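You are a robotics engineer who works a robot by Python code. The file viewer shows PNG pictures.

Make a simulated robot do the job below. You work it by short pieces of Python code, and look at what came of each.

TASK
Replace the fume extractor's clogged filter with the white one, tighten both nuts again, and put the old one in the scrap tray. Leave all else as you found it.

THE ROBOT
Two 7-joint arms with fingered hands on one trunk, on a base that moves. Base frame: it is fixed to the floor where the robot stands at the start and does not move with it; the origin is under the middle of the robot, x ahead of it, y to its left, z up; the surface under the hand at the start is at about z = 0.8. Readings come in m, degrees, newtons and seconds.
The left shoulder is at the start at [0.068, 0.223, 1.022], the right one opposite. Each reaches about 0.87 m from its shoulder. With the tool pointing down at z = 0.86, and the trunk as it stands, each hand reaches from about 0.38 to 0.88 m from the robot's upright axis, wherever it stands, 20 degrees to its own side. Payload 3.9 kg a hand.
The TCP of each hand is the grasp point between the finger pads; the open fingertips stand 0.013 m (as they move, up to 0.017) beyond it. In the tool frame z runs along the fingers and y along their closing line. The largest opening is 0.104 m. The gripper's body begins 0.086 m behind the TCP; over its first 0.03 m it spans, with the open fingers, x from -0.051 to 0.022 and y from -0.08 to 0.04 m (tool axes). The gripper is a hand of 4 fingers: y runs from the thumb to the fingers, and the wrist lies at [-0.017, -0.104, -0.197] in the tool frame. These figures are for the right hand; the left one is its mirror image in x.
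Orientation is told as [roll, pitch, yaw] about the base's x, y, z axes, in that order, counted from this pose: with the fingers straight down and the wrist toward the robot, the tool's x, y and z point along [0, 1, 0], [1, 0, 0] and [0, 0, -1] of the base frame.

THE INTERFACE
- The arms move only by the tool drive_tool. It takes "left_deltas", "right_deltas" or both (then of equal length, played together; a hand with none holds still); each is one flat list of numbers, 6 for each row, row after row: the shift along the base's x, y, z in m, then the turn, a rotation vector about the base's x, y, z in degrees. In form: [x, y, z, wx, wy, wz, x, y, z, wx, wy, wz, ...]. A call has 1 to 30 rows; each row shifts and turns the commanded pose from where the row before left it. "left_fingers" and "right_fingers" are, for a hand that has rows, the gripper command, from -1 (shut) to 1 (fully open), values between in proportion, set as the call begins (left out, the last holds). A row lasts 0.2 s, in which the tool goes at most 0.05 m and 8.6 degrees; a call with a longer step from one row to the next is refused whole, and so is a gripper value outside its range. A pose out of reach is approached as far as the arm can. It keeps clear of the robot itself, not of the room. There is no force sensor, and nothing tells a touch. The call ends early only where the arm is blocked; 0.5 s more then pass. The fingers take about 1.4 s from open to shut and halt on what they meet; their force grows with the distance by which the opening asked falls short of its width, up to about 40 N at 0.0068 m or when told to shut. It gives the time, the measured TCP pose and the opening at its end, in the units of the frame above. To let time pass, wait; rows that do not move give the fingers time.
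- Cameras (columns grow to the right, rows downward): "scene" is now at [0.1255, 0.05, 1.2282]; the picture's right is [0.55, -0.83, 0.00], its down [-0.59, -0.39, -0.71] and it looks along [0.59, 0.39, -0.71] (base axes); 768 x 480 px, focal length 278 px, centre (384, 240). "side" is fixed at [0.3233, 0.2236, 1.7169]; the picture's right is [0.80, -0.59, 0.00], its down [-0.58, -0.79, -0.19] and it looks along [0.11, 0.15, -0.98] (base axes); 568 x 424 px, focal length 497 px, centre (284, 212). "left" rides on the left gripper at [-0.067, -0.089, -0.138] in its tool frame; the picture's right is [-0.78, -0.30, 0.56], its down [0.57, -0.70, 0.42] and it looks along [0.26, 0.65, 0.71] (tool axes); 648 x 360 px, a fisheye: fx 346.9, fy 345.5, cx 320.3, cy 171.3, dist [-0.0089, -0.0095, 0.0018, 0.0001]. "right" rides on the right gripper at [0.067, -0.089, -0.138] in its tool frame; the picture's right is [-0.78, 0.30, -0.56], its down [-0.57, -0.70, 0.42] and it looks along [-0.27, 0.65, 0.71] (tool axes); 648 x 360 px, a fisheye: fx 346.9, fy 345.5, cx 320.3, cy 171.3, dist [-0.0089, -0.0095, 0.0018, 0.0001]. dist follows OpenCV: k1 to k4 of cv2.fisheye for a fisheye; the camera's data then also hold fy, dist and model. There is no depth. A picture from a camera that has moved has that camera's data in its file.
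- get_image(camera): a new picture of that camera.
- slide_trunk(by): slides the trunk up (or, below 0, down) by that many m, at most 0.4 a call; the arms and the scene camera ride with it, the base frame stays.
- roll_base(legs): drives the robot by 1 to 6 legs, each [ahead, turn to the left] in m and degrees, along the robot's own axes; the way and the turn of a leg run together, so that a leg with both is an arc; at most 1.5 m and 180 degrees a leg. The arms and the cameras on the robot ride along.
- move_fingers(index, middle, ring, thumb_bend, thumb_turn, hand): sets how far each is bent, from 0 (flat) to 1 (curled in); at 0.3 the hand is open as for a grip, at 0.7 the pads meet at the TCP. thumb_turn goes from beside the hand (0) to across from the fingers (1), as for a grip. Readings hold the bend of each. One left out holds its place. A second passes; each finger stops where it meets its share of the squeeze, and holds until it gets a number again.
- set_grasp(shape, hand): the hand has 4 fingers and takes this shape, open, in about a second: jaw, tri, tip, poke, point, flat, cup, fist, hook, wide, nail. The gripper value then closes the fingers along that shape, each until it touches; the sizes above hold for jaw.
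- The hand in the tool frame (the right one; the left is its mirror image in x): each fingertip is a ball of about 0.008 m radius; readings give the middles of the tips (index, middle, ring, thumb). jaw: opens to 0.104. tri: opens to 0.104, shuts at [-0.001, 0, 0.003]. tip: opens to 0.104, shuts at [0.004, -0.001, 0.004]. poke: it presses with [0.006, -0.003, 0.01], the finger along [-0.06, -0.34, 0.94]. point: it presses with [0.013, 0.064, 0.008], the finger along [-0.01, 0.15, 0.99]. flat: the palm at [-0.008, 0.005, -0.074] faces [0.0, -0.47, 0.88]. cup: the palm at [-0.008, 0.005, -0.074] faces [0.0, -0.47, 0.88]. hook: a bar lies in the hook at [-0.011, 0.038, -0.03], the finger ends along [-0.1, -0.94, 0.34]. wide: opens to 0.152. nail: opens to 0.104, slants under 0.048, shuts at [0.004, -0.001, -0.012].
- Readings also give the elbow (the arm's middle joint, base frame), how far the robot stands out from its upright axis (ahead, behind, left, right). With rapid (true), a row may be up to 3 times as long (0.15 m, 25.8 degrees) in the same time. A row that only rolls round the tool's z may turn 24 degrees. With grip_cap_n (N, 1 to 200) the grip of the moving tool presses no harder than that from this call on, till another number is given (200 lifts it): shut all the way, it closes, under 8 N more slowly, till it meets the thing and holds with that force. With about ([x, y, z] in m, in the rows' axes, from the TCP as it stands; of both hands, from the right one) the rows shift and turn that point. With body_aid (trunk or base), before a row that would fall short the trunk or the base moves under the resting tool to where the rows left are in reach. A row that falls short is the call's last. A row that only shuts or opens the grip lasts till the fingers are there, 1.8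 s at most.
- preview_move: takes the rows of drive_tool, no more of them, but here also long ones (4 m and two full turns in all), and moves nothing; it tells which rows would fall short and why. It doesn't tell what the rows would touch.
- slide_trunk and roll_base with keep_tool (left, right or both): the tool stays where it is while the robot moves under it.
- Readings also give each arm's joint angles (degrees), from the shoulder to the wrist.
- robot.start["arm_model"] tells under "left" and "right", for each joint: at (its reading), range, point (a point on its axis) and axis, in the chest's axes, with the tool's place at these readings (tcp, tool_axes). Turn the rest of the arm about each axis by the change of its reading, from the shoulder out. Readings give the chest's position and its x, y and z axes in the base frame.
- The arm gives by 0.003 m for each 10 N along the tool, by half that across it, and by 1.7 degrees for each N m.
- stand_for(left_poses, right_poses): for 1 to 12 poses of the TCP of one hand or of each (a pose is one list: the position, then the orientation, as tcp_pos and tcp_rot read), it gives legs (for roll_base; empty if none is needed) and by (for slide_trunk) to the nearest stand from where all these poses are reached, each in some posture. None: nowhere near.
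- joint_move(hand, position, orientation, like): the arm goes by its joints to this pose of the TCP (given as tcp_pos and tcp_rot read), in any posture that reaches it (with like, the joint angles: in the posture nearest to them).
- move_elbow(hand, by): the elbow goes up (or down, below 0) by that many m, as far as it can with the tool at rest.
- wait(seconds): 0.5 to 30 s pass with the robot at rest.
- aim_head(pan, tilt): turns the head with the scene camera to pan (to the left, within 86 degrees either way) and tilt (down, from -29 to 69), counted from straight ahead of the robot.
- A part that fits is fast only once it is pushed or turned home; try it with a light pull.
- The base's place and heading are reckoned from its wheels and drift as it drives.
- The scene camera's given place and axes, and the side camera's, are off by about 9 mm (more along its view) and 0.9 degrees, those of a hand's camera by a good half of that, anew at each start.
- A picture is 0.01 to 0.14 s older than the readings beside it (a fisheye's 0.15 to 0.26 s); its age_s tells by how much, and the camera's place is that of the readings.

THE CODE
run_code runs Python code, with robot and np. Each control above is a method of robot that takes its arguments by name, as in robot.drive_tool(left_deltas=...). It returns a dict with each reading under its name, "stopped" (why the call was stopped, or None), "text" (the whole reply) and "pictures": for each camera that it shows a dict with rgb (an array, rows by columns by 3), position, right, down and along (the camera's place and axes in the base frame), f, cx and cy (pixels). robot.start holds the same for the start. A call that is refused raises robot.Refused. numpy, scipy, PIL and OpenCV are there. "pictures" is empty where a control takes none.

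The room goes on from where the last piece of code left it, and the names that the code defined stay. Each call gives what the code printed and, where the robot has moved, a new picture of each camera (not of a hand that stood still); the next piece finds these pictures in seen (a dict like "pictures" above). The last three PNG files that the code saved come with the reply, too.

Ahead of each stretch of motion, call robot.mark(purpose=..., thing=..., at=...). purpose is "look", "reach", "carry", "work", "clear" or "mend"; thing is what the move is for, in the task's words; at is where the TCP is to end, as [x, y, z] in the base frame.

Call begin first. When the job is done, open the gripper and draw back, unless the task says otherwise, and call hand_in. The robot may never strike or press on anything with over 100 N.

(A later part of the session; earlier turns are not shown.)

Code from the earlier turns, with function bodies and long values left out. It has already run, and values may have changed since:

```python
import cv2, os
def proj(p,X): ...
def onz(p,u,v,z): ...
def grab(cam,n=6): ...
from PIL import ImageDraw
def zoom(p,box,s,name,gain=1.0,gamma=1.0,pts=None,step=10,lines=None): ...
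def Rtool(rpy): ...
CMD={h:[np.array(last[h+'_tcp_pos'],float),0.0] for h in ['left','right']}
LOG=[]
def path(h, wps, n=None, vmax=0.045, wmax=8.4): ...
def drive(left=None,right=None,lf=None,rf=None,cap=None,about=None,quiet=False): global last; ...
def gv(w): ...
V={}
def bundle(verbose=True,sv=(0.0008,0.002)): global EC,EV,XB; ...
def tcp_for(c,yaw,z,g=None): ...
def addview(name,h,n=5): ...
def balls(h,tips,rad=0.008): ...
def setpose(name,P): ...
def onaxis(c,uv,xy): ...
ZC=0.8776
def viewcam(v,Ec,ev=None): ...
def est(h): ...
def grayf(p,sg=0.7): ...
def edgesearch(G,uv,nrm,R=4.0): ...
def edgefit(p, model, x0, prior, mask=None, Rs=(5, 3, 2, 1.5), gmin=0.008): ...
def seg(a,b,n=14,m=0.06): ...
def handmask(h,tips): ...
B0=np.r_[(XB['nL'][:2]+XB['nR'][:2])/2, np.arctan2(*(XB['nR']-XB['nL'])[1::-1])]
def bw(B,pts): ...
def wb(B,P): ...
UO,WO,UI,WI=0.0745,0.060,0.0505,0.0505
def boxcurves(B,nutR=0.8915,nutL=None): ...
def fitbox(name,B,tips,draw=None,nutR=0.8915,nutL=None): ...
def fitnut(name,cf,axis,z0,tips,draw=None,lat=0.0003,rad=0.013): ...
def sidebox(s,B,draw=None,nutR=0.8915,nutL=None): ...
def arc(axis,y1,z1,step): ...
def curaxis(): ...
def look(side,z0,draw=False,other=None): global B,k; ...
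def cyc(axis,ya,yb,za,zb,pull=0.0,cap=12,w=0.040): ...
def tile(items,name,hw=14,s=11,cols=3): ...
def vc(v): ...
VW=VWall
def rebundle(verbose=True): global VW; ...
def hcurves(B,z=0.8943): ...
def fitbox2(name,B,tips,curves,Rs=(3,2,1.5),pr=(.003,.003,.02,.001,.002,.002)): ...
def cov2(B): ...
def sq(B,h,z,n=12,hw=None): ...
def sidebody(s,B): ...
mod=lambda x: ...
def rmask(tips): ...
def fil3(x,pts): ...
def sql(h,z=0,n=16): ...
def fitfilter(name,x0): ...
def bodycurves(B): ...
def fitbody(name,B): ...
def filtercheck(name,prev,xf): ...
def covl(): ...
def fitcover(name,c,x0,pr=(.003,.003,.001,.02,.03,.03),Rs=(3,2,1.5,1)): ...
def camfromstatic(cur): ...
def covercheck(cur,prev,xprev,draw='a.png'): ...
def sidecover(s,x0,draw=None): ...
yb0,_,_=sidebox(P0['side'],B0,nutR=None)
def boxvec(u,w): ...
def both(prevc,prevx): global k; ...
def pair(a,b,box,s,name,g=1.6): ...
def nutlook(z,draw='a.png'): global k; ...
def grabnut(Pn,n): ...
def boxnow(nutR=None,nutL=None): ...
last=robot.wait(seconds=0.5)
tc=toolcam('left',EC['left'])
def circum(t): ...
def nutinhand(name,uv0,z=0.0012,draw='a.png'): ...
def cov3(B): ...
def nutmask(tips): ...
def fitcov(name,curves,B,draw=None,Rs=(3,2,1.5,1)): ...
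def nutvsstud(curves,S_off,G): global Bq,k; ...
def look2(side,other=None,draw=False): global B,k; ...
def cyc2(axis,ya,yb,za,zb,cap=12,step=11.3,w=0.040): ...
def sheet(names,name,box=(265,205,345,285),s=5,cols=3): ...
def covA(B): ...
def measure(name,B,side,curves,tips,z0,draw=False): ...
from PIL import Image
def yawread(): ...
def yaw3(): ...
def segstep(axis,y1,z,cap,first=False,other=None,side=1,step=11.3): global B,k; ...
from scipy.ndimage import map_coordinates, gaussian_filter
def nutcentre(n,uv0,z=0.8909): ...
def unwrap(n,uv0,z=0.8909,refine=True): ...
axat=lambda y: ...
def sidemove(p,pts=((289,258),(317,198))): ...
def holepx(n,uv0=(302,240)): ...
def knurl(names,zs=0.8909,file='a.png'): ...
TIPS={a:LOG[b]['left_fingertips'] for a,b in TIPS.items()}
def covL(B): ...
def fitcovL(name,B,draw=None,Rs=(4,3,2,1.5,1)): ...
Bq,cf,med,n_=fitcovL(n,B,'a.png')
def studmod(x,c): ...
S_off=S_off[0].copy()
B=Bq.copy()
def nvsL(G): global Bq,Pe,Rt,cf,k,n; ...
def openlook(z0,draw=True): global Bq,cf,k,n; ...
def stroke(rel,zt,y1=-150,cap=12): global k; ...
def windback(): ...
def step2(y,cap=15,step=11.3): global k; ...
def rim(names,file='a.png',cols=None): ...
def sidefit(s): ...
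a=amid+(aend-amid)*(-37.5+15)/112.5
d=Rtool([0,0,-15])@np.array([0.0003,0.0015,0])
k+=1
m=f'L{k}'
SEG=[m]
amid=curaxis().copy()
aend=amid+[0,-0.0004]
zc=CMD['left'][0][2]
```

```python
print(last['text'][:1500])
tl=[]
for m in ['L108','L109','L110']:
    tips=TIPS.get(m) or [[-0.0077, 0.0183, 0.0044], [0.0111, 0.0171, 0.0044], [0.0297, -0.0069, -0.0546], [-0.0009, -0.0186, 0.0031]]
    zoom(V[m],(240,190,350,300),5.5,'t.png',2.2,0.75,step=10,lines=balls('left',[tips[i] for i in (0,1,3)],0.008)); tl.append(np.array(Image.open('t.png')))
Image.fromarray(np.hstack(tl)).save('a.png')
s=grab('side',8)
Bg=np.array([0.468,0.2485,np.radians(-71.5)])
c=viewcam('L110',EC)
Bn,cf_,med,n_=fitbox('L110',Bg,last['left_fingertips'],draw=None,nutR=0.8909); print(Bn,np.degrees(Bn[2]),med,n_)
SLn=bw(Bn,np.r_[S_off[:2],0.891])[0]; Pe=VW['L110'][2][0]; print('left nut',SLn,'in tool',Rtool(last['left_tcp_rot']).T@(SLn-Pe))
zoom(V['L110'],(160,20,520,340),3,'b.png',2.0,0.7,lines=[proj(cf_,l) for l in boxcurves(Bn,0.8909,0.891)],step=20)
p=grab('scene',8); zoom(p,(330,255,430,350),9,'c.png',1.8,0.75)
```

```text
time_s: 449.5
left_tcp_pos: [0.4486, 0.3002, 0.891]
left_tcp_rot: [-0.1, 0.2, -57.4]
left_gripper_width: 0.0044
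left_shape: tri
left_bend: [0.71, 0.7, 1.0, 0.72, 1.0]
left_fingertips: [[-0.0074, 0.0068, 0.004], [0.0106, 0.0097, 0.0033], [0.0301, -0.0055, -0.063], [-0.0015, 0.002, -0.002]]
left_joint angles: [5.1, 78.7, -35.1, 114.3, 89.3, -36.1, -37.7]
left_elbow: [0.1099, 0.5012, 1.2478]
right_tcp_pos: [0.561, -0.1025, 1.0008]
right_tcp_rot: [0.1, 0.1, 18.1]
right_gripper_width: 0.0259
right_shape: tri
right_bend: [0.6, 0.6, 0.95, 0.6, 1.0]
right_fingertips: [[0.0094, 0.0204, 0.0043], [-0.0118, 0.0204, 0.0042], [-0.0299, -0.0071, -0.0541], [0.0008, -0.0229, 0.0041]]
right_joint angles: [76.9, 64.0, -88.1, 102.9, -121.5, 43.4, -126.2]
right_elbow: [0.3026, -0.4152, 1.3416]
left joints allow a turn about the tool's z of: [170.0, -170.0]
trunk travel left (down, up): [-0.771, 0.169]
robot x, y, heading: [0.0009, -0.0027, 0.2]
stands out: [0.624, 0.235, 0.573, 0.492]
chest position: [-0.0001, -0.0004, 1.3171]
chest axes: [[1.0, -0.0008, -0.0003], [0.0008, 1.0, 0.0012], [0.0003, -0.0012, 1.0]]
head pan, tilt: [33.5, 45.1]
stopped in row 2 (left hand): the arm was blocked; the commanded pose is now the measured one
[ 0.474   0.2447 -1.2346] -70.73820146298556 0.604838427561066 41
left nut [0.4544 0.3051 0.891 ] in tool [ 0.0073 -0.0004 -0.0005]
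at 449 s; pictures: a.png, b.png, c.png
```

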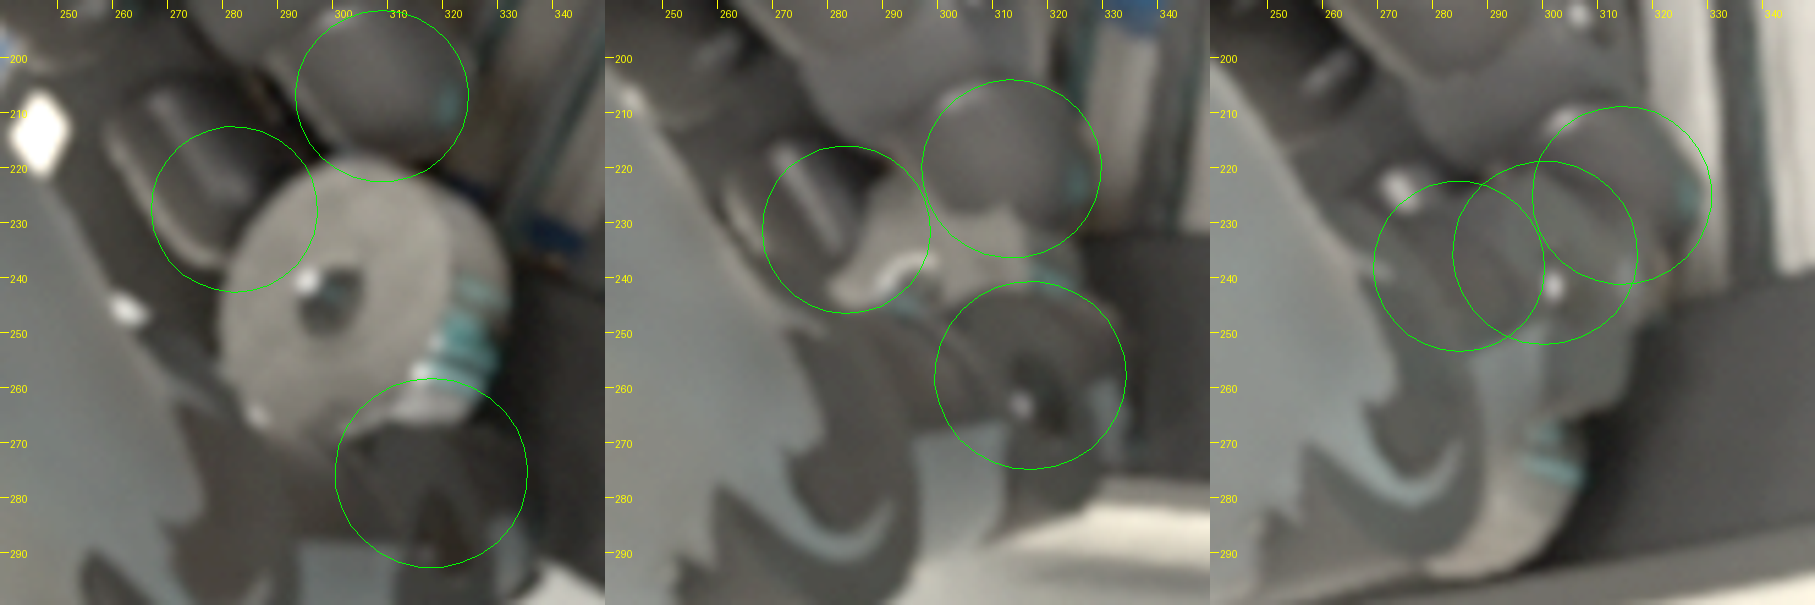

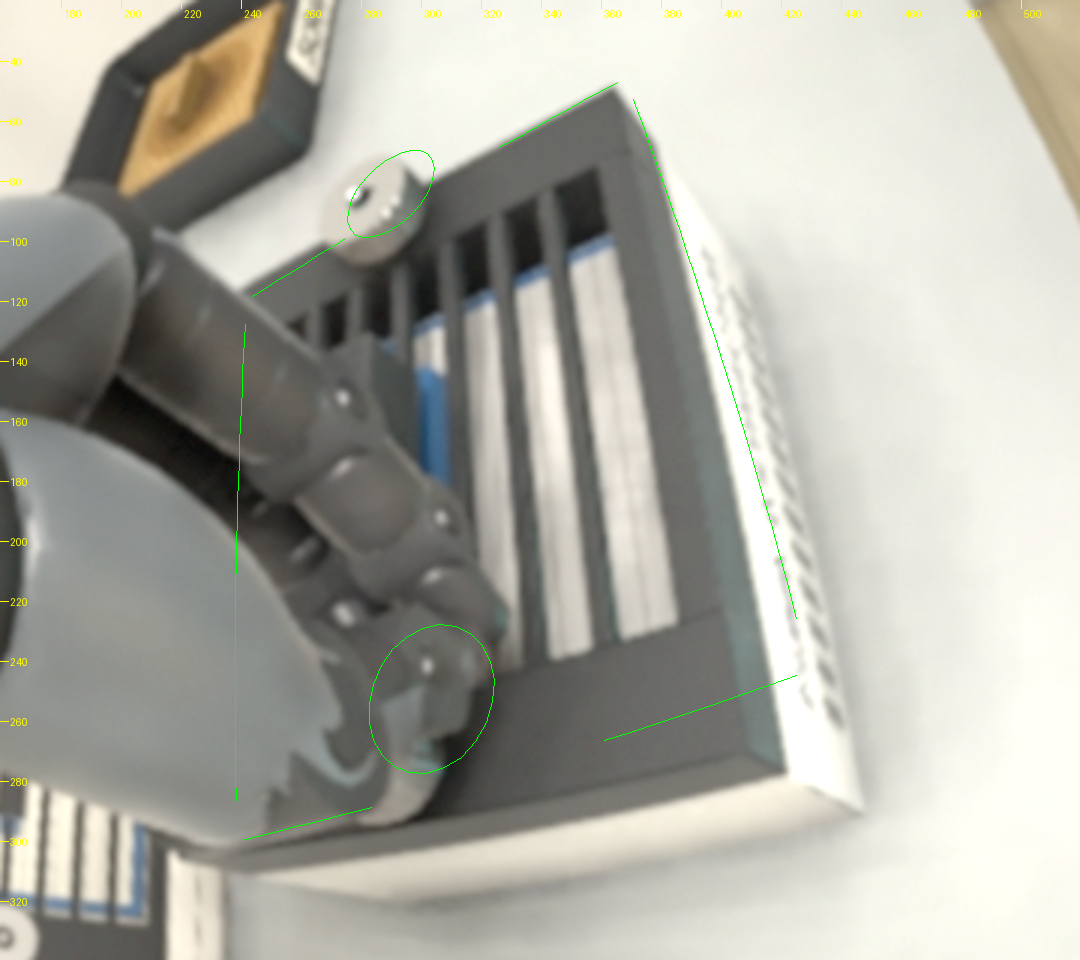

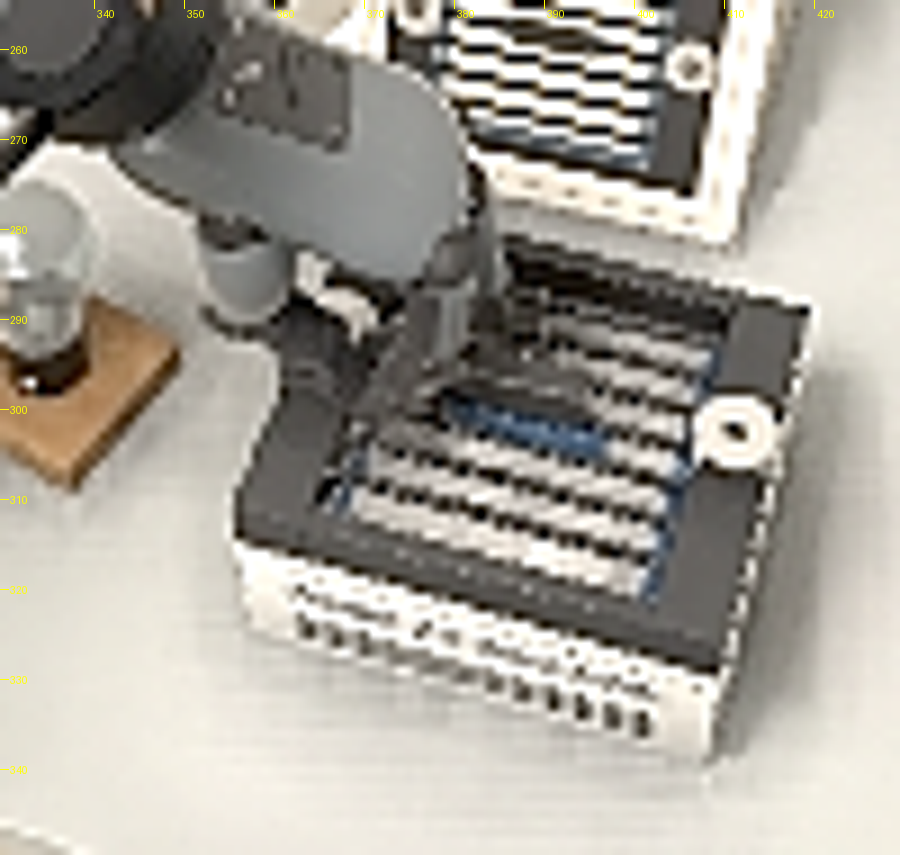

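```python
robot.mark(purpose='mend',thing='left nut',at=[0.457,0.311,0.905])
CMD['left']=[est('left'),last['left_tcp_rot'][2]]
d=Rtool([0,0,-57.4])@np.array([-0.002,0,0])
drive([[d[0],d[1],0.007,0,0,0],[0,0,0.008,0,0,0]],lf=-1,cap=12,quiet=True)
drive(np.r_[path('left',[(tcp_for((0.4570,0.3115),-45,0.9045),-45)],n=3),np.zeros((2,6))],lf=gv(0.040))
k+=1; n=f'L{k}'; addview(n,'left',12); setpose(n,est('left')); TIPS[n]=last['left_fingertips']
Bg=np.array([0.4765,0.252,np.radians(-72.3)])
def covM(B):
    return [bw(B,l) for l in [seg((-UO,-WO,ZC),(UO,-WO,ZC),28),seg((-UO,-WO,0.8573),(UO,-WO,0.8573),28),seg((-UO,-WO,ZC),(-UO,WO,ZC),20),seg((UO,-WO,ZC),(UO,-0.02,ZC),8),seg((-UO,-WO,0.8573),(-UO,WO,0.8573),20)]]
Bn,cf,med,n_=fitcov(n,covM,Bg,None,Rs=(7,5,3,2,1.5,1)); print(Bn,np.degrees(Bn[2]),med,n_)
zoom(V[n],(160,20,560,360),3,'b.png',2.0,0.7,lines=[proj(cf,l) for l in covM(Bn)+boxcurves(Bn,0.8909,0.891)[-2:]],step=20)
zoom(V[n],(280,205,370,295),10,'a.png',2.0,0.8,step=5)
```

```text
left cmd [0.4556 0.3118 0.9045] -45.0 meas [0.4574, 0.3134, 0.9063] [0.1, 0.3, -44.7] w 0.0373 bend [0.54, 0.55, 0.95, 0.57, 1.0] 
    tips [[-0.0097, 0.0284, 0.004], [0.0112, 0.027, 0.0037], [0.0298, -0.0076, -0.0541], [-0.0005, -0.0276, 0.0019]] q [1, 82, -34, 118, 76, -30, -15]
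L111 cmd [0.4556 0.3118 0.9045] read [0.4574, 0.3134, 0.9063] cam [0.4565 0.3125 0.905 ] fk [0.4585 0.3133 0.9071]
[ 0.4761  0.254  -1.2639] -72.41461206623788 0.5553488480380554 35
at 452 s; pictures: scene, left, side, b.png, a.png
```

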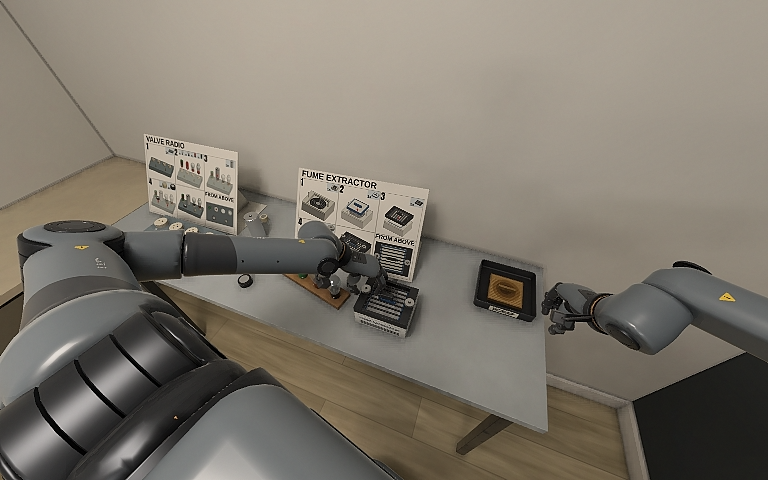

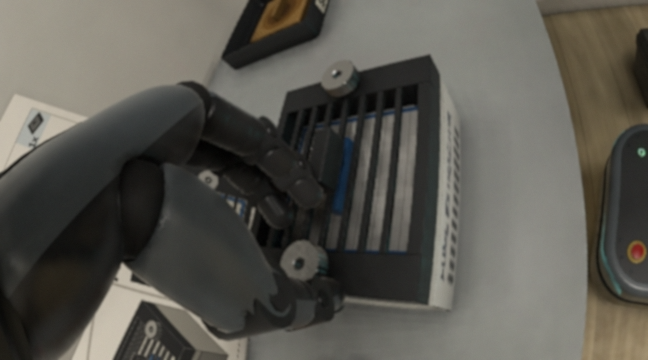

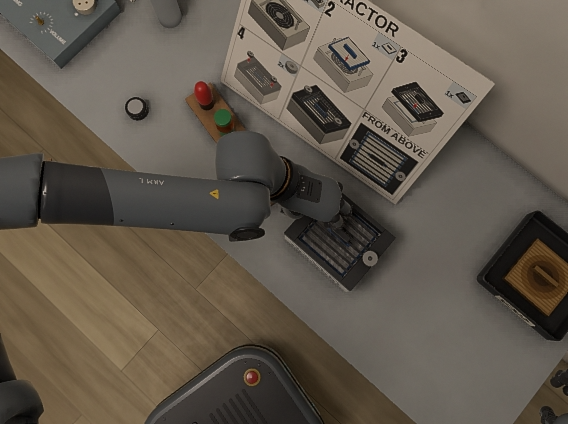

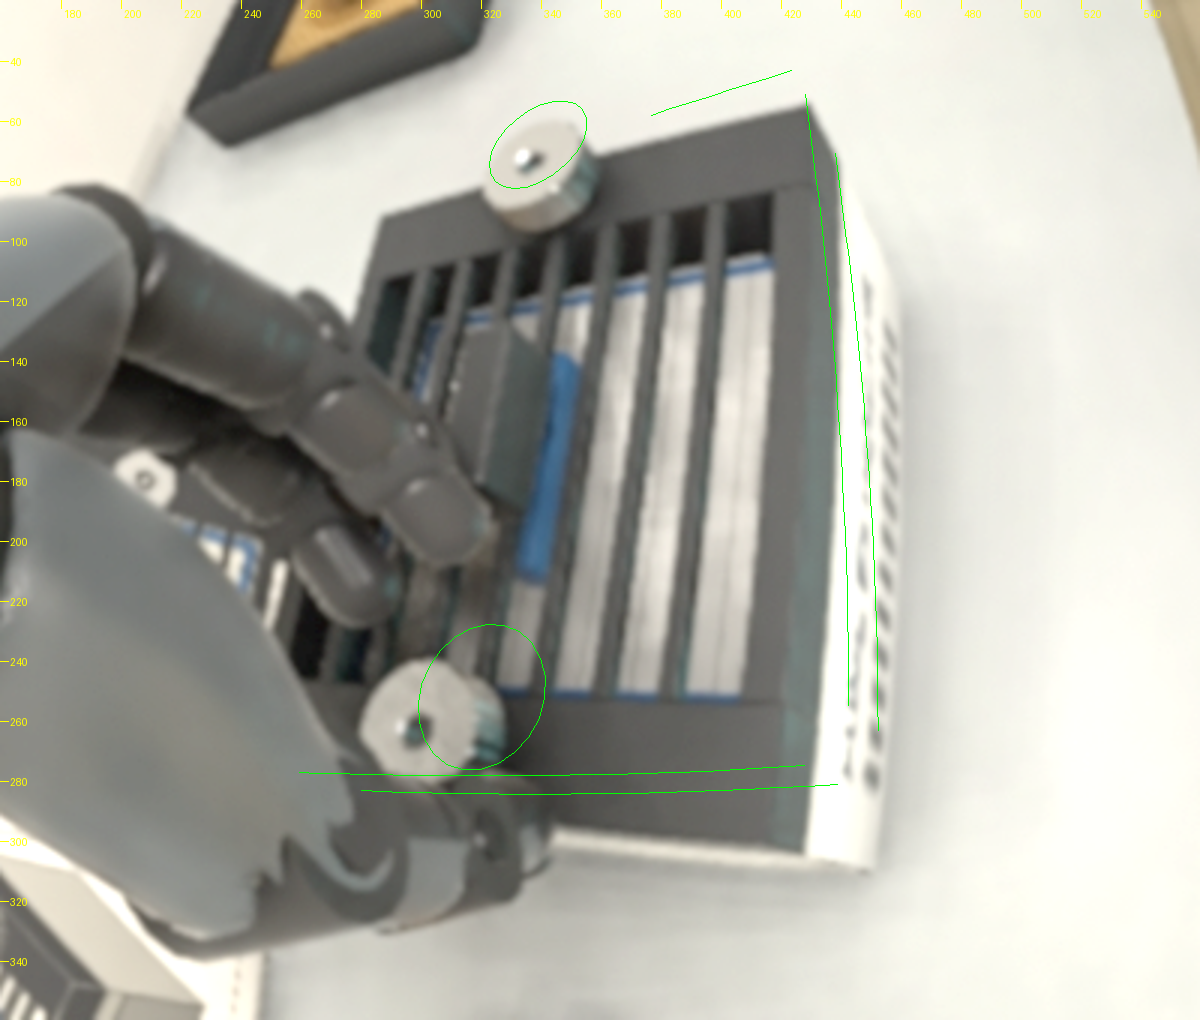

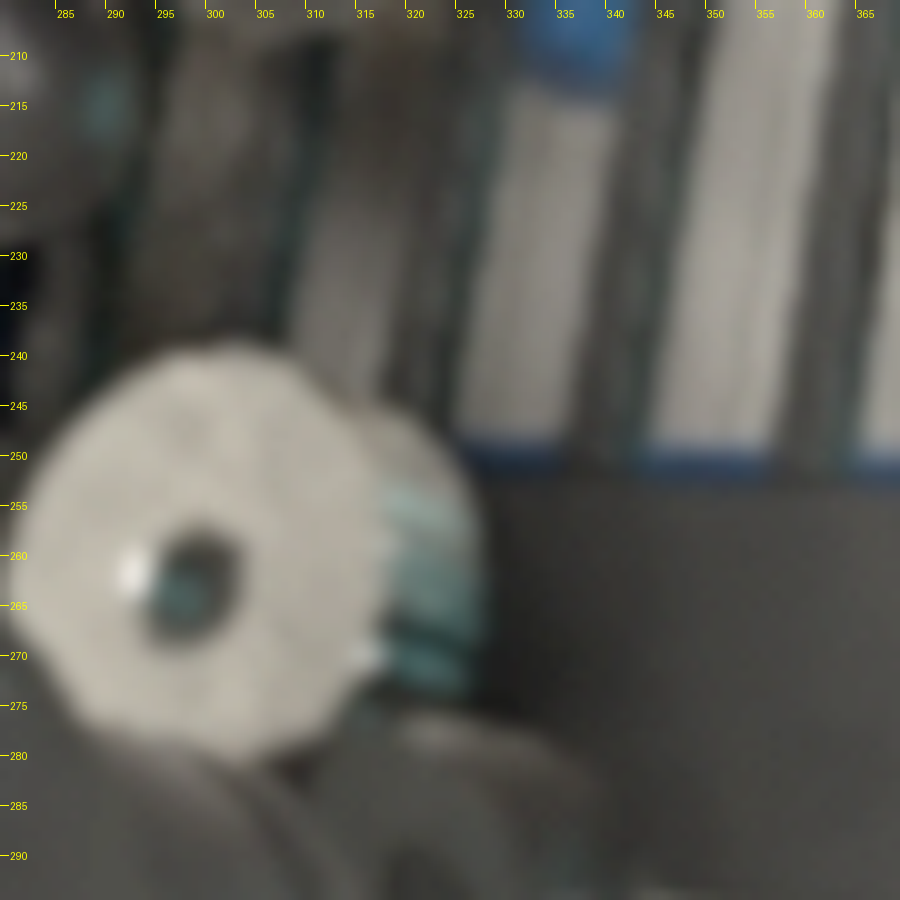

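```python
c=viewcam(n,EC)
pl=onz(c,298,263,0.891); pr=onz(c,336,73,0.891); ang=np.arctan2(*(pr-pl)[1::-1]); print(pl,pr,np.linalg.norm(pr-pl),np.degrees(ang))
Bg=np.r_[(pl+pr)[:2]/2,ang]
def covM(B):
    return [bw(B,l) for l in [seg((-UO,-WO,0.8573),(UO,-WO,0.8573),28),seg((UO,-WO,ZC),(UO,-0.025,ZC),8),seg((UO,0.025,ZC),(UO,WO,ZC),8),seg((-UO,-WO,0.8573),(-UO,-0.01,0.8573),12),seg((0.03,WO,ZC),(UO,WO,ZC),8)]]
Bn,cf,med,n_=fitcov(n,covM,Bg,None,Rs=(7,5,3,2,1.5,1)); print(Bn,np.degrees(Bn[2]),med,n_,'moved',(Bn-B0)[:2]*1000,np.degrees(Bn[2]-B0[2]))
zoom(V[n],(160,20,560,360),3,'b.png',2.0,0.7,lines=[proj(cf,l) for l in covM(Bn)+boxcurves(Bn,0.8909,0.891)[-2:]],step=20)
B111=Bn.copy()
c7=viewcam('L107',EC); pl=onz(c7,299.4,240.5,0.891); pr=onz(c7,401.5,41.5,0.891); ang=np.arctan2(*(pr-pl)[1::-1]); Bg=np.r_[(pl+pr)[:2]/2,ang]
B107,cf7,med,n_=fitcov('L107',covM,Bg,None,Rs=(7,5,3,2,1.5,1)); print(B107,np.degrees(B107[2]),med,n_)
zoom(V['L107'],(200,10,600,350),3,'c.png',2.0,0.7,lines=[proj(cf7,l) for l in covM(B107)+boxcurves(B107,0.8909,0.891)[-2:]],step=20)
def ribang(c,uv0,pts,z=0.891):
    P=onz(c,*uv0,z); return [float(np.degrees(np.arctan2(*(onz(c,*q,z-0.0004)-P)[1::-1]))) for q in pts]
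x,md,nn=fitnut(n,cf,onz(cf,298,263,0.891),0.891,last['left_fingertips'],draw='a.png',lat=0.002,rad=0.0127); uv111=proj(cf,x); print(uv111,md,nn)
a7=np.array(ribang(cf7,(299.4,240.45),[(318,249.3),(314.7,254.6),(310,260)]))-np.degrees(B107[2]); print('L107',a7,a7%15)
a11=np.array(ribang(cf,uv111,[(316.2,269.8),(317.7,259),(317.8,264.3)]))-np.degrees(B111[2]); print('L111',a11,a11%15)
```

```text
[0.4675 0.3235 0.891 ] [0.4951 0.1991 0.891 ] 0.12745892648854695 -77.48686029737169
[ 0.4799  0.262  -1.356 ] -77.69331809545939 0.048833949724660486 61 moved [10.0371  6.7689] -18.22464016465098
[ 0.4757  0.2496 -1.2016] -68.84480200600899 0.05780180611751534 54
[297.9873 262.5347] 0.12420303473588601 34
L107 [ -87.4243 -101.1559  242.7661] [2.5757 3.8441 2.7661]
L111 [256.8243 -76.6906 -89.7373] [ 1.8243 13.3094  0.2627]
at 452 s; pictures: b.png, c.png, a.png
```

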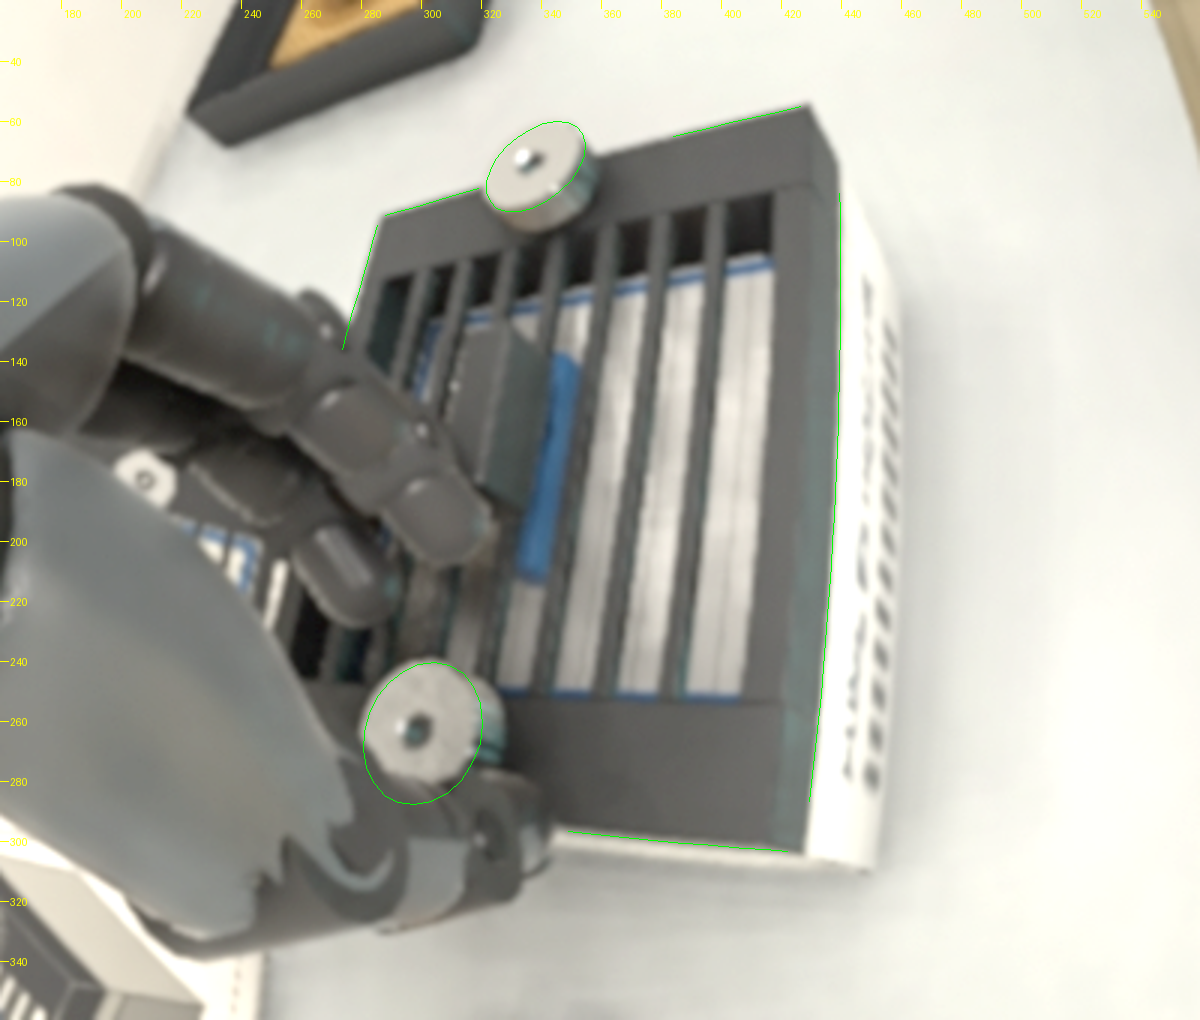

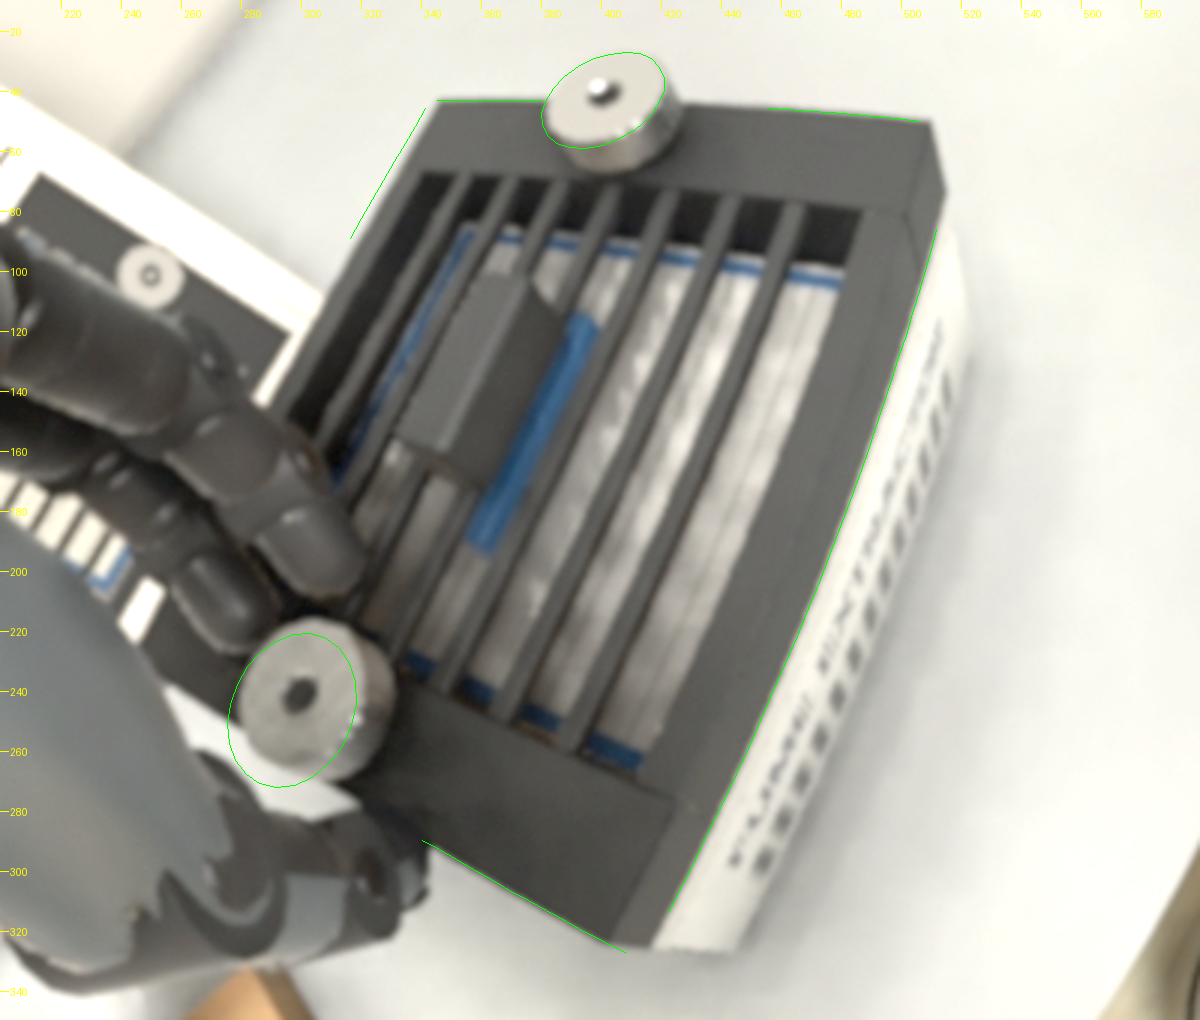

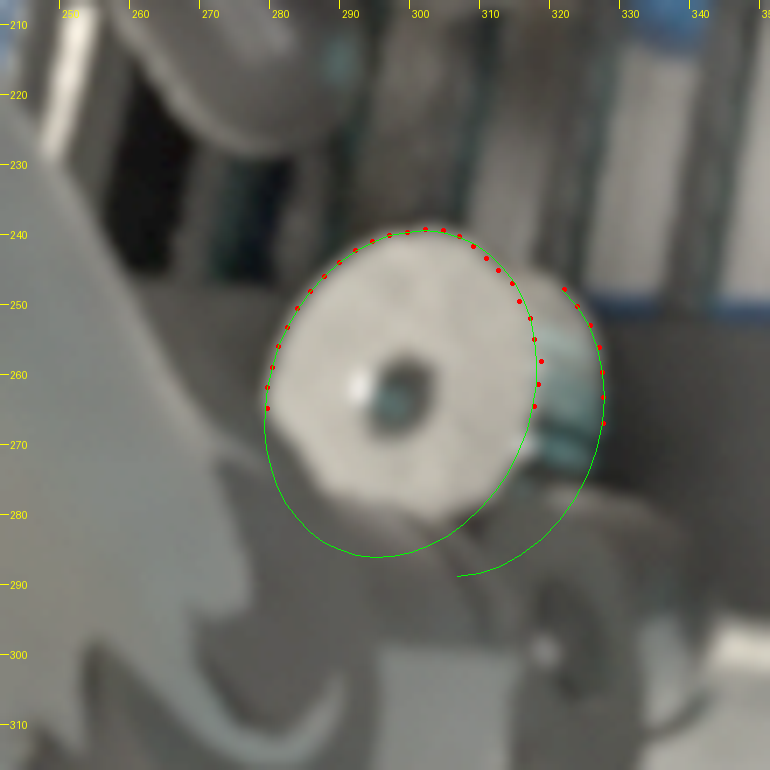

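```python
from scipy.optimize import minimize
def ringprof(m,c,P,rad,dz=0.0,a0=0,a1=360,nn=1440):
    I=V[m]['rgb'].astype(float).mean(2); A=np.linspace(a0,a1,nn,endpoint=False)
    uv=proj(c,np.c_[P[0]+rad*np.cos(np.radians(A)),P[1]+rad*np.sin(np.radians(A)),np.full(nn,P[2]-dz)])
    ok=(uv[:,1]<357)&(uv[:,0]<645)
    return A,map_coordinates(I,[uv[:,1],uv[:,0]],order=3,mode='nearest'),ok
def spec(A,f,ok,Ns):
    h=f/gaussian_filter(f,12/(A[1]-A[0]),mode='nearest')-1; w=gaussian_filter(ok.astype(float),10/(A[1]-A[0]))*ok
    return np.array([np.sum(h*w*np.exp(-1j*N*np.radians(A)))/w.sum() for N in Ns])
Ns=np.arange(18,40)
for m in ['L79','L80','L81','L83','L85','L87','L89','L91']:
    c=viewcam(m,EC); I=V[m]['rgb'].astype(float).mean(2)
    Bm,cm,_,_=fitcovL(m,{'L79':B,'L80':B,'L81':B,'L83':np.array([0.4709,0.2436,-1.154]),'L85':np.array([0.4709,0.2445,-1.15]),'L87':np.array([0.4711,0.2456,-1.164]),'L89':np.array([0.473,0.2463,-1.173]),'L91':np.array([0.4748,0.2479,-1.175])}[m],None,Rs=(5,3,2,1.5,1))
    P=bw(Bm,(0.063,0,0.8909))[0]; x,md,nn=fitnut(m,cm,P,0.8909,last['left_fingertips'],lat=0.002,rad=0.0127)
    A,f,ok=ringprof(m,cm,x,0.0128); s=spec(A,f,ok,Ns); i=np.argsort(-abs(s))[:4]
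    print(m,[(int(Ns[j]),round(abs(s[j]),3),round((-np.degrees(np.angle(s[j]))/Ns[j]-np.degrees(Bm[2]))%(360/Ns[j]),1)) for j in i])
for m,pts,uv0 in (('L103',[(320,229.5),(321,235),(320.5,241.5),(319,248.5)],(299.5,241.5)),('L96',[(322,229.5),(323.5,235),(323.5,241.2),(322,247.5),(319,254)],(302,241.5))):
    c=viewcam(m,EC); a=np.unwrap(np.radians(ribang(c,uv0,pts))); print(m,np.diff(np.degrees(a)))
```

```text
camdz 0.0002 [ 0.     -0.0008]
L79 [(23, np.float64(0.033), np.float64(3.1)), (24, np.float64(0.03), np.float64(6.4)), (18, np.float64(0.019), np.float64(12.2)), (19, np.float64(0.018), np.float64(1.7))]
camdz 0.0015 [ 0.0001 -0.0007]
L80 [(24, np.float64(0.057), np.float64(6.4)), (25, np.float64(0.045), np.float64(9.9)), (23, np.float64(0.045), np.float64(2.6)), (26, np.float64(0.028), np.float64(12.8))]
camdz -0.0004 [-0.     -0.0011]
L81 [(24, np.float64(0.064), np.float64(6.0)), (23, np.float64(0.057), np.float64(1.9)), (25, np.float64(0.037), np.float64(9.8)), (22, np.float64(0.03), np.float64(14.2))]
camdz 0.0006 [-0.0002 -0.0007]
L83 [(24, np.float64(0.05), np.float64(6.8)), (23, np.float64(0.047), np.float64(3.2)), (22, np.float64(0.033), np.float64(16.2)), (18, np.float64(0.031), np.float64(1.9))]
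camdz -0.0003 [-0.0003 -0.0005]
L85 [(24, np.float64(0.053), np.float64(6.3)), (23, np.float64(0.05), np.float64(2.8)), (22, np.float64(0.038), np.float64(15.6)), (25, np.float64(0.034), np.float64(9.6))]
camdz 0.0002 [-0.0001 -0.0007]
L87 [(23, np.float64(0.064), np.float64(2.1)), (24, np.float64(0.062), np.float64(6.3)), (22, np.float64(0.036), np.float64(13.7)), (27, np.float64(0.029), np.float64(11.7))]
camdz 0.0006 [-0.0002 -0.0006]
L89 [(24, np.float64(0.048), np.float64(6.4)), (23, np.float64(0.047), np.float64(2.7)), (18, np.float64(0.028), np.float64(2.5)), (19, np.float64(0.028), np.float64(8.1))]
camdz 0.0000 [-0.0001 -0.0008]
L91 [(24, np.float64(0.075), np.float64(6.2)), (23, np.float64(0.064), np.float64(1.6)), (25, np.float64(0.042), np.float64(10.7)), (19, np.float64(0.032), np.float64(2.3))]
L103 [-13.7966 -15.0353 -15.8873]
L96 [-14.5994 -14.5045 -14.2882 -15.4165]
at 452 s; pictures: none, as the robot has not moved
```

```python
import io,contextlib
def phase(m,cm,Bm,side,tips,a0=0,a1=360,rads=(0.0122,0.0125,0.0128,0.0131),draw=None):
    P=bw(Bm,(side*0.063,0,0.8909))[0]; x,md,nn=fitnut(m,cm,P,0.8909,tips,lat=0.002,rad=0.0127,draw=draw); out=[]
    for rad in rads:
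        A,f,ok=ringprof(m,cm,x,rad,a0=a0,a1=a1); s=spec(A,f,ok,[24])[0]; out.append((round(float(abs(s)),3),round(float((-np.degrees(np.angle(s))/24-np.degrees(Bm[2]))%15),1)))
    return out,x
tipsC=LOG[6]['left_fingertips']
for m in ['L6','L8','L9','L10','L11','L13','L14','L15','L17','L18','L19']:
    with contextlib.redirect_stdout(io.StringIO()):
        Bm,_,_,_=fitbox(m,B0,tipsC,nutR=0.8915); Bm,cm,md,nn=fitcovL(m,Bm,None,Rs=(5,3,2,1.5,1))
    o,x=phase(m,cm,Bm,1,tipsC); Pz,lat=onaxis(cm,proj(cm,x),bw(Bm,(0.063,0,0))[0])
    print(m,Bm[:2],round(np.degrees(Bm[2]),1),round(md,2),nn,o,'size-z %.4f'%x[2],wb(Bm,x)[0][:2])
for m,Bg in (('L81',B),('L83',np.array([0.4709,0.2436,-1.154])),('L87',np.array([0.4711,0.2456,-1.164])),('L91',np.array([0.4748,0.2479,-1.175]))):
    with contextlib.redirect_stdout(io.StringIO()):
        Bm,cm,md,nn=fitcovL(m,Bg,None,Rs=(5,3,2,1.5,1))
    o,x=phase(m,cm,Bm,1,tipsC); print(m,Bm[:2],round(np.degrees(Bm[2]),1),round(md,2),nn,o,'size-z %.4f'%x[2],wb(Bm,x)[0][:2])
tl=[]
for m,u,v in (('L8',570,310),('L17',570,310),('L83',570,325),('L87',570,325)):
    zoom(V[m],(520,260,630,360),4.5,'t.png',1.6,0.8); tl.append(np.array(Image.open('t.png')))
Image.fromarray(np.hstack(tl)).save('a.png')
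```

```text
L6 [0.4689 0.2549] -59.4 0.29 84 [(0.012, 1.1), (0.027, 1.1), (0.047, 1.1), (0.071, 1.1)] size-z 0.8923 [0.0628 0.0001]
L8 [0.4692 0.2561] -59.3 0.27 85 [(0.013, 0.7), (0.029, 0.6), (0.05, 0.7), (0.07, 0.5)] size-z 0.8929 [0.0626 0.0001]
L9 [0.4683 0.2563] -58.4 0.23 84 [(0.007, 14.6), (0.017, 14.6), (0.032, 14.7), (0.051, 14.8)] size-z 0.8920 [0.0629 0.0001]
L10 [0.4686 0.2562] -57.8 0.27 85 [(0.01, 14.9), (0.021, 14.9), (0.038, 15.0), (0.054, 0.0)] size-z 0.8920 [0.0629 0.0001]
L11 [0.4691 0.2563] -58.3 0.26 87 [(0.005, 13.9), (0.012, 14.3), (0.024, 14.6), (0.04, 14.8)] size-z 0.8914 [0.063  0.0002]
L13 [0.4678 0.257 ] -57.2 0.23 86 [(0.01, 0.2), (0.022, 0.0), (0.038, 15.0), (0.054, 14.9)] size-z 0.8917 [0.0629 0.0001]
L14 [0.4697 0.2568] -58.3 0.25 87 [(0.009, 0.5), (0.019, 0.4), (0.035, 0.4), (0.053, 0.4)] size-z 0.8924 [0.0628 0.0001]
L15 [0.4695 0.2574] -56.4 0.23 85 [(0.007, 0.1), (0.014, 0.1), (0.023, 0.1), (0.033, 0.1)] size-z 0.8919 [0.0629 0.0001]
L17 [0.4684 0.2569] -57.9 0.26 86 [(0.011, 14.7), (0.023, 14.8), (0.039, 15.0), (0.055, 0.2)] size-z 0.8928 [0.0627 0.    ]
L18 [0.4677 0.257 ] -57.8 0.24 89 [(0.009, 0.3), (0.02, 0.2), (0.035, 0.1), (0.053, 14.9)] size-z 0.8924 [0.0628 0.0001]
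L19 [0.4679 0.2571] -57.9 0.24 92 [(0.01, 0.1), (0.02, 0.1), (0.036, 0.0), (0.058, 0.1)] size-z 0.8924 [0.0628 0.0001]
L81 [0.4715 0.2441] -66.1 0.38 75 [(0.022, 5.8), (0.041, 5.9), (0.064, 6.0), (0.074, 6.1)] size-z 0.8911 [0.063  0.0007]
L83 [0.4709 0.2436] -66.1 0.36 74 [(0.015, 6.5), (0.031, 6.6), (0.05, 6.8), (0.064, 6.9)] size-z 0.8916 [0.0629 0.0006]
L87 [0.4711 0.2456] -66.7 0.4 69 [(0.02, 6.5), (0.039, 6.4), (0.062, 6.3), (0.065, 6.4)] size-z 0.8916 [0.0628 0.0006]
L91 [0.4748 0.2479] -67.2 0.37 70 [(0.024, 6.0), (0.047, 6.1), (0.075, 6.2), (0.079, 6.3)] size-z 0.8914 [0.0628 0.0006]
at 452 s; pictures: t.png, a.png
```

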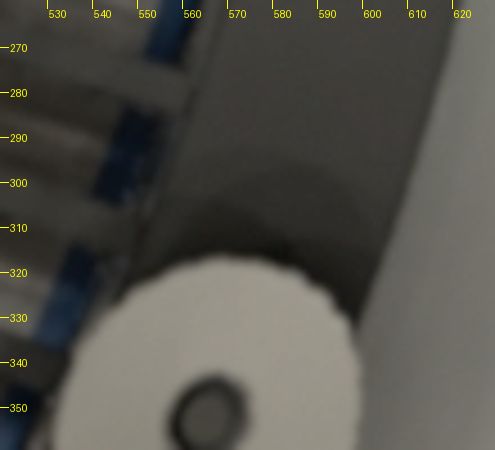

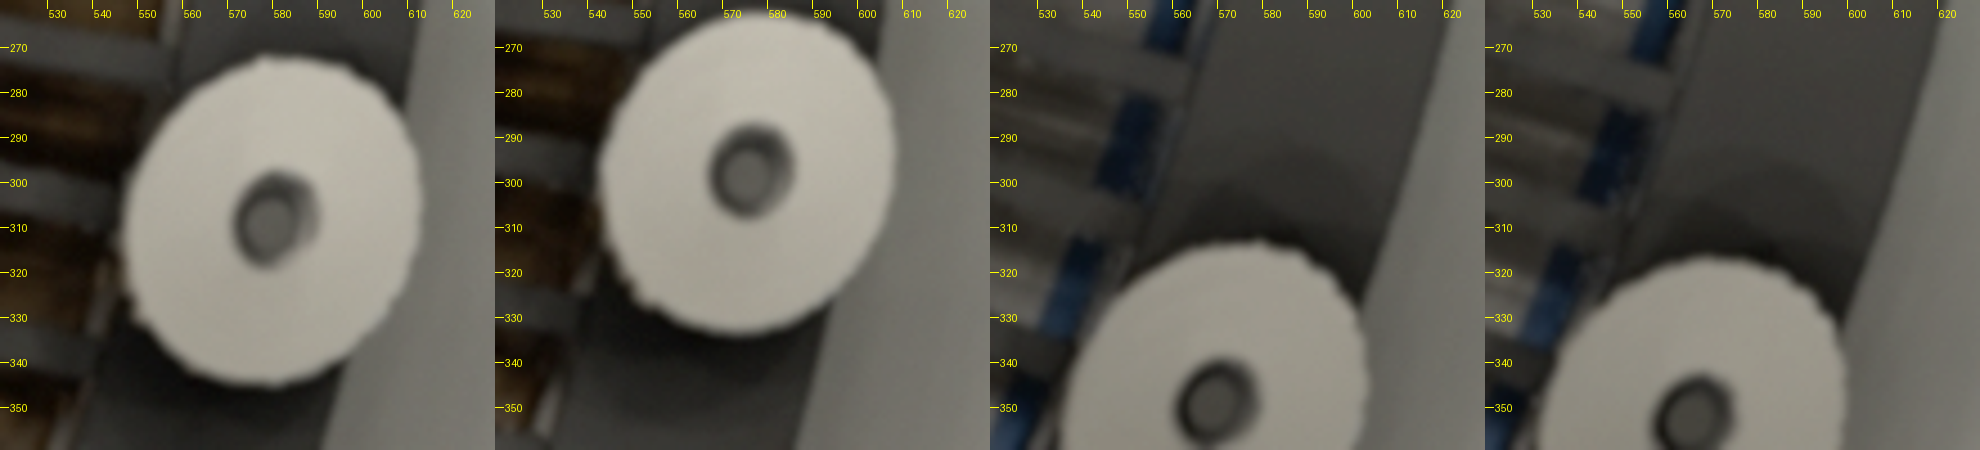

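```python
def centre(m,uv0,tips,z=0.0016):
    global last
    keep=last; last=dict(last); last['left_fingertips']=tips
    with contextlib.redirect_stdout(io.StringIO()): G_=nutinhand(m,uv0,z,'t.png')
    last=keep; return G_
def handphase(m,G_):
    I=V[m]['rgb'].astype(float).mean(2); d=tc['position'][:2]-G_[:2]; a0_=np.degrees(np.arctan2(d[1],d[0]))
    A=a0_+np.linspace(-70,70,561); Z=np.linspace(0.002,0.007,11); AA,ZZ=np.meshgrid(np.radians(A),Z)
    uv=proj(tc,np.c_[(G_[0]+0.0127*np.cos(AA)).ravel(),(G_[1]+0.0127*np.sin(AA)).ravel(),(G_[2]+ZZ).ravel()])
    T=map_coordinates(I,[uv[:,1],uv[:,0]],order=3).reshape(AA.shape).mean(0); h=T/gaussian_filter(T,24)-1
    return A,h
import matplotlib
```

```text
Traceback (most recent call last):
  File "code135", line 12, in <module>
    import matplotlib
ModuleNotFoundError: No module named 'matplotlib'
at 452 s; pictures: none, as the robot has not moved
```

```python
UVs={'L96':(302,241.5),'L97':(302,241.5),'L98':(303,241.5),'L99':(302.5,241.5),'L103':(299.5,241.5),'L104':(300,241.5),'L105':(301.5,240.5),'L106':(300,242)}
im=Image.new('RGB',(1200,8*110),'white'); d=ImageDraw.Draw(im); tl=[]
for i,m in enumerate(UVs):
    G_=centre(m,UVs[m],TIPS[m]); tl.append(np.array(Image.open('t.png').crop((100,80,700,680)).resize((400,400)))); A,h=handphase(m,G_)
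    w=np.exp(-((A-A.mean()+12)/20)**2); s=np.sum(h*w*np.exp(-24j*np.radians(A)))/w.sum()
    print(m,proj(tc,G_).round(1),'amp %.3f hand phase %.1f'%(abs(s),(-np.degrees(np.angle(s))/24)%15))
    sc=45/np.abs(h[120:400]).max(); d.line([((a-A.mean())*8+600,i*110+55-np.clip(v*sc,-54,54)) for a,v in zip(A,h)],fill='blue'); d.text((5,i*110+5),m,fill='black')
    for g in np.arange(-360,360,15):
        x_=(g-A.mean())*8+600
        if 0<x_<1200: d.line([x_,i*110,x_,i*110+110],fill=(220,200,200))
im.save('a.png'); Image.fromarray(np.vstack([np.hstack(tl[:4]),np.hstack(tl[4:])])).save('b.png')
```

```text
L96 [301.9 242.5] amp 0.009 hand phase 12.2
L97 [301.2 242.4] amp 0.032 hand phase 8.4
L98 [302.1 243. ] amp 0.021 hand phase 6.5
L99 [302.2 240.1] amp 0.019 hand phase 11.4
L103 [299.8 242.5] amp 0.004 hand phase 7.3
L104 [299.3 242.4] amp 0.030 hand phase 7.4
L105 [300.8 240.1] amp 0.008 hand phase 2.8
L106 [299.7 241.3] amp 0.008 hand phase 4.1
at 452 s; pictures: t.png, a.png, b.png
```

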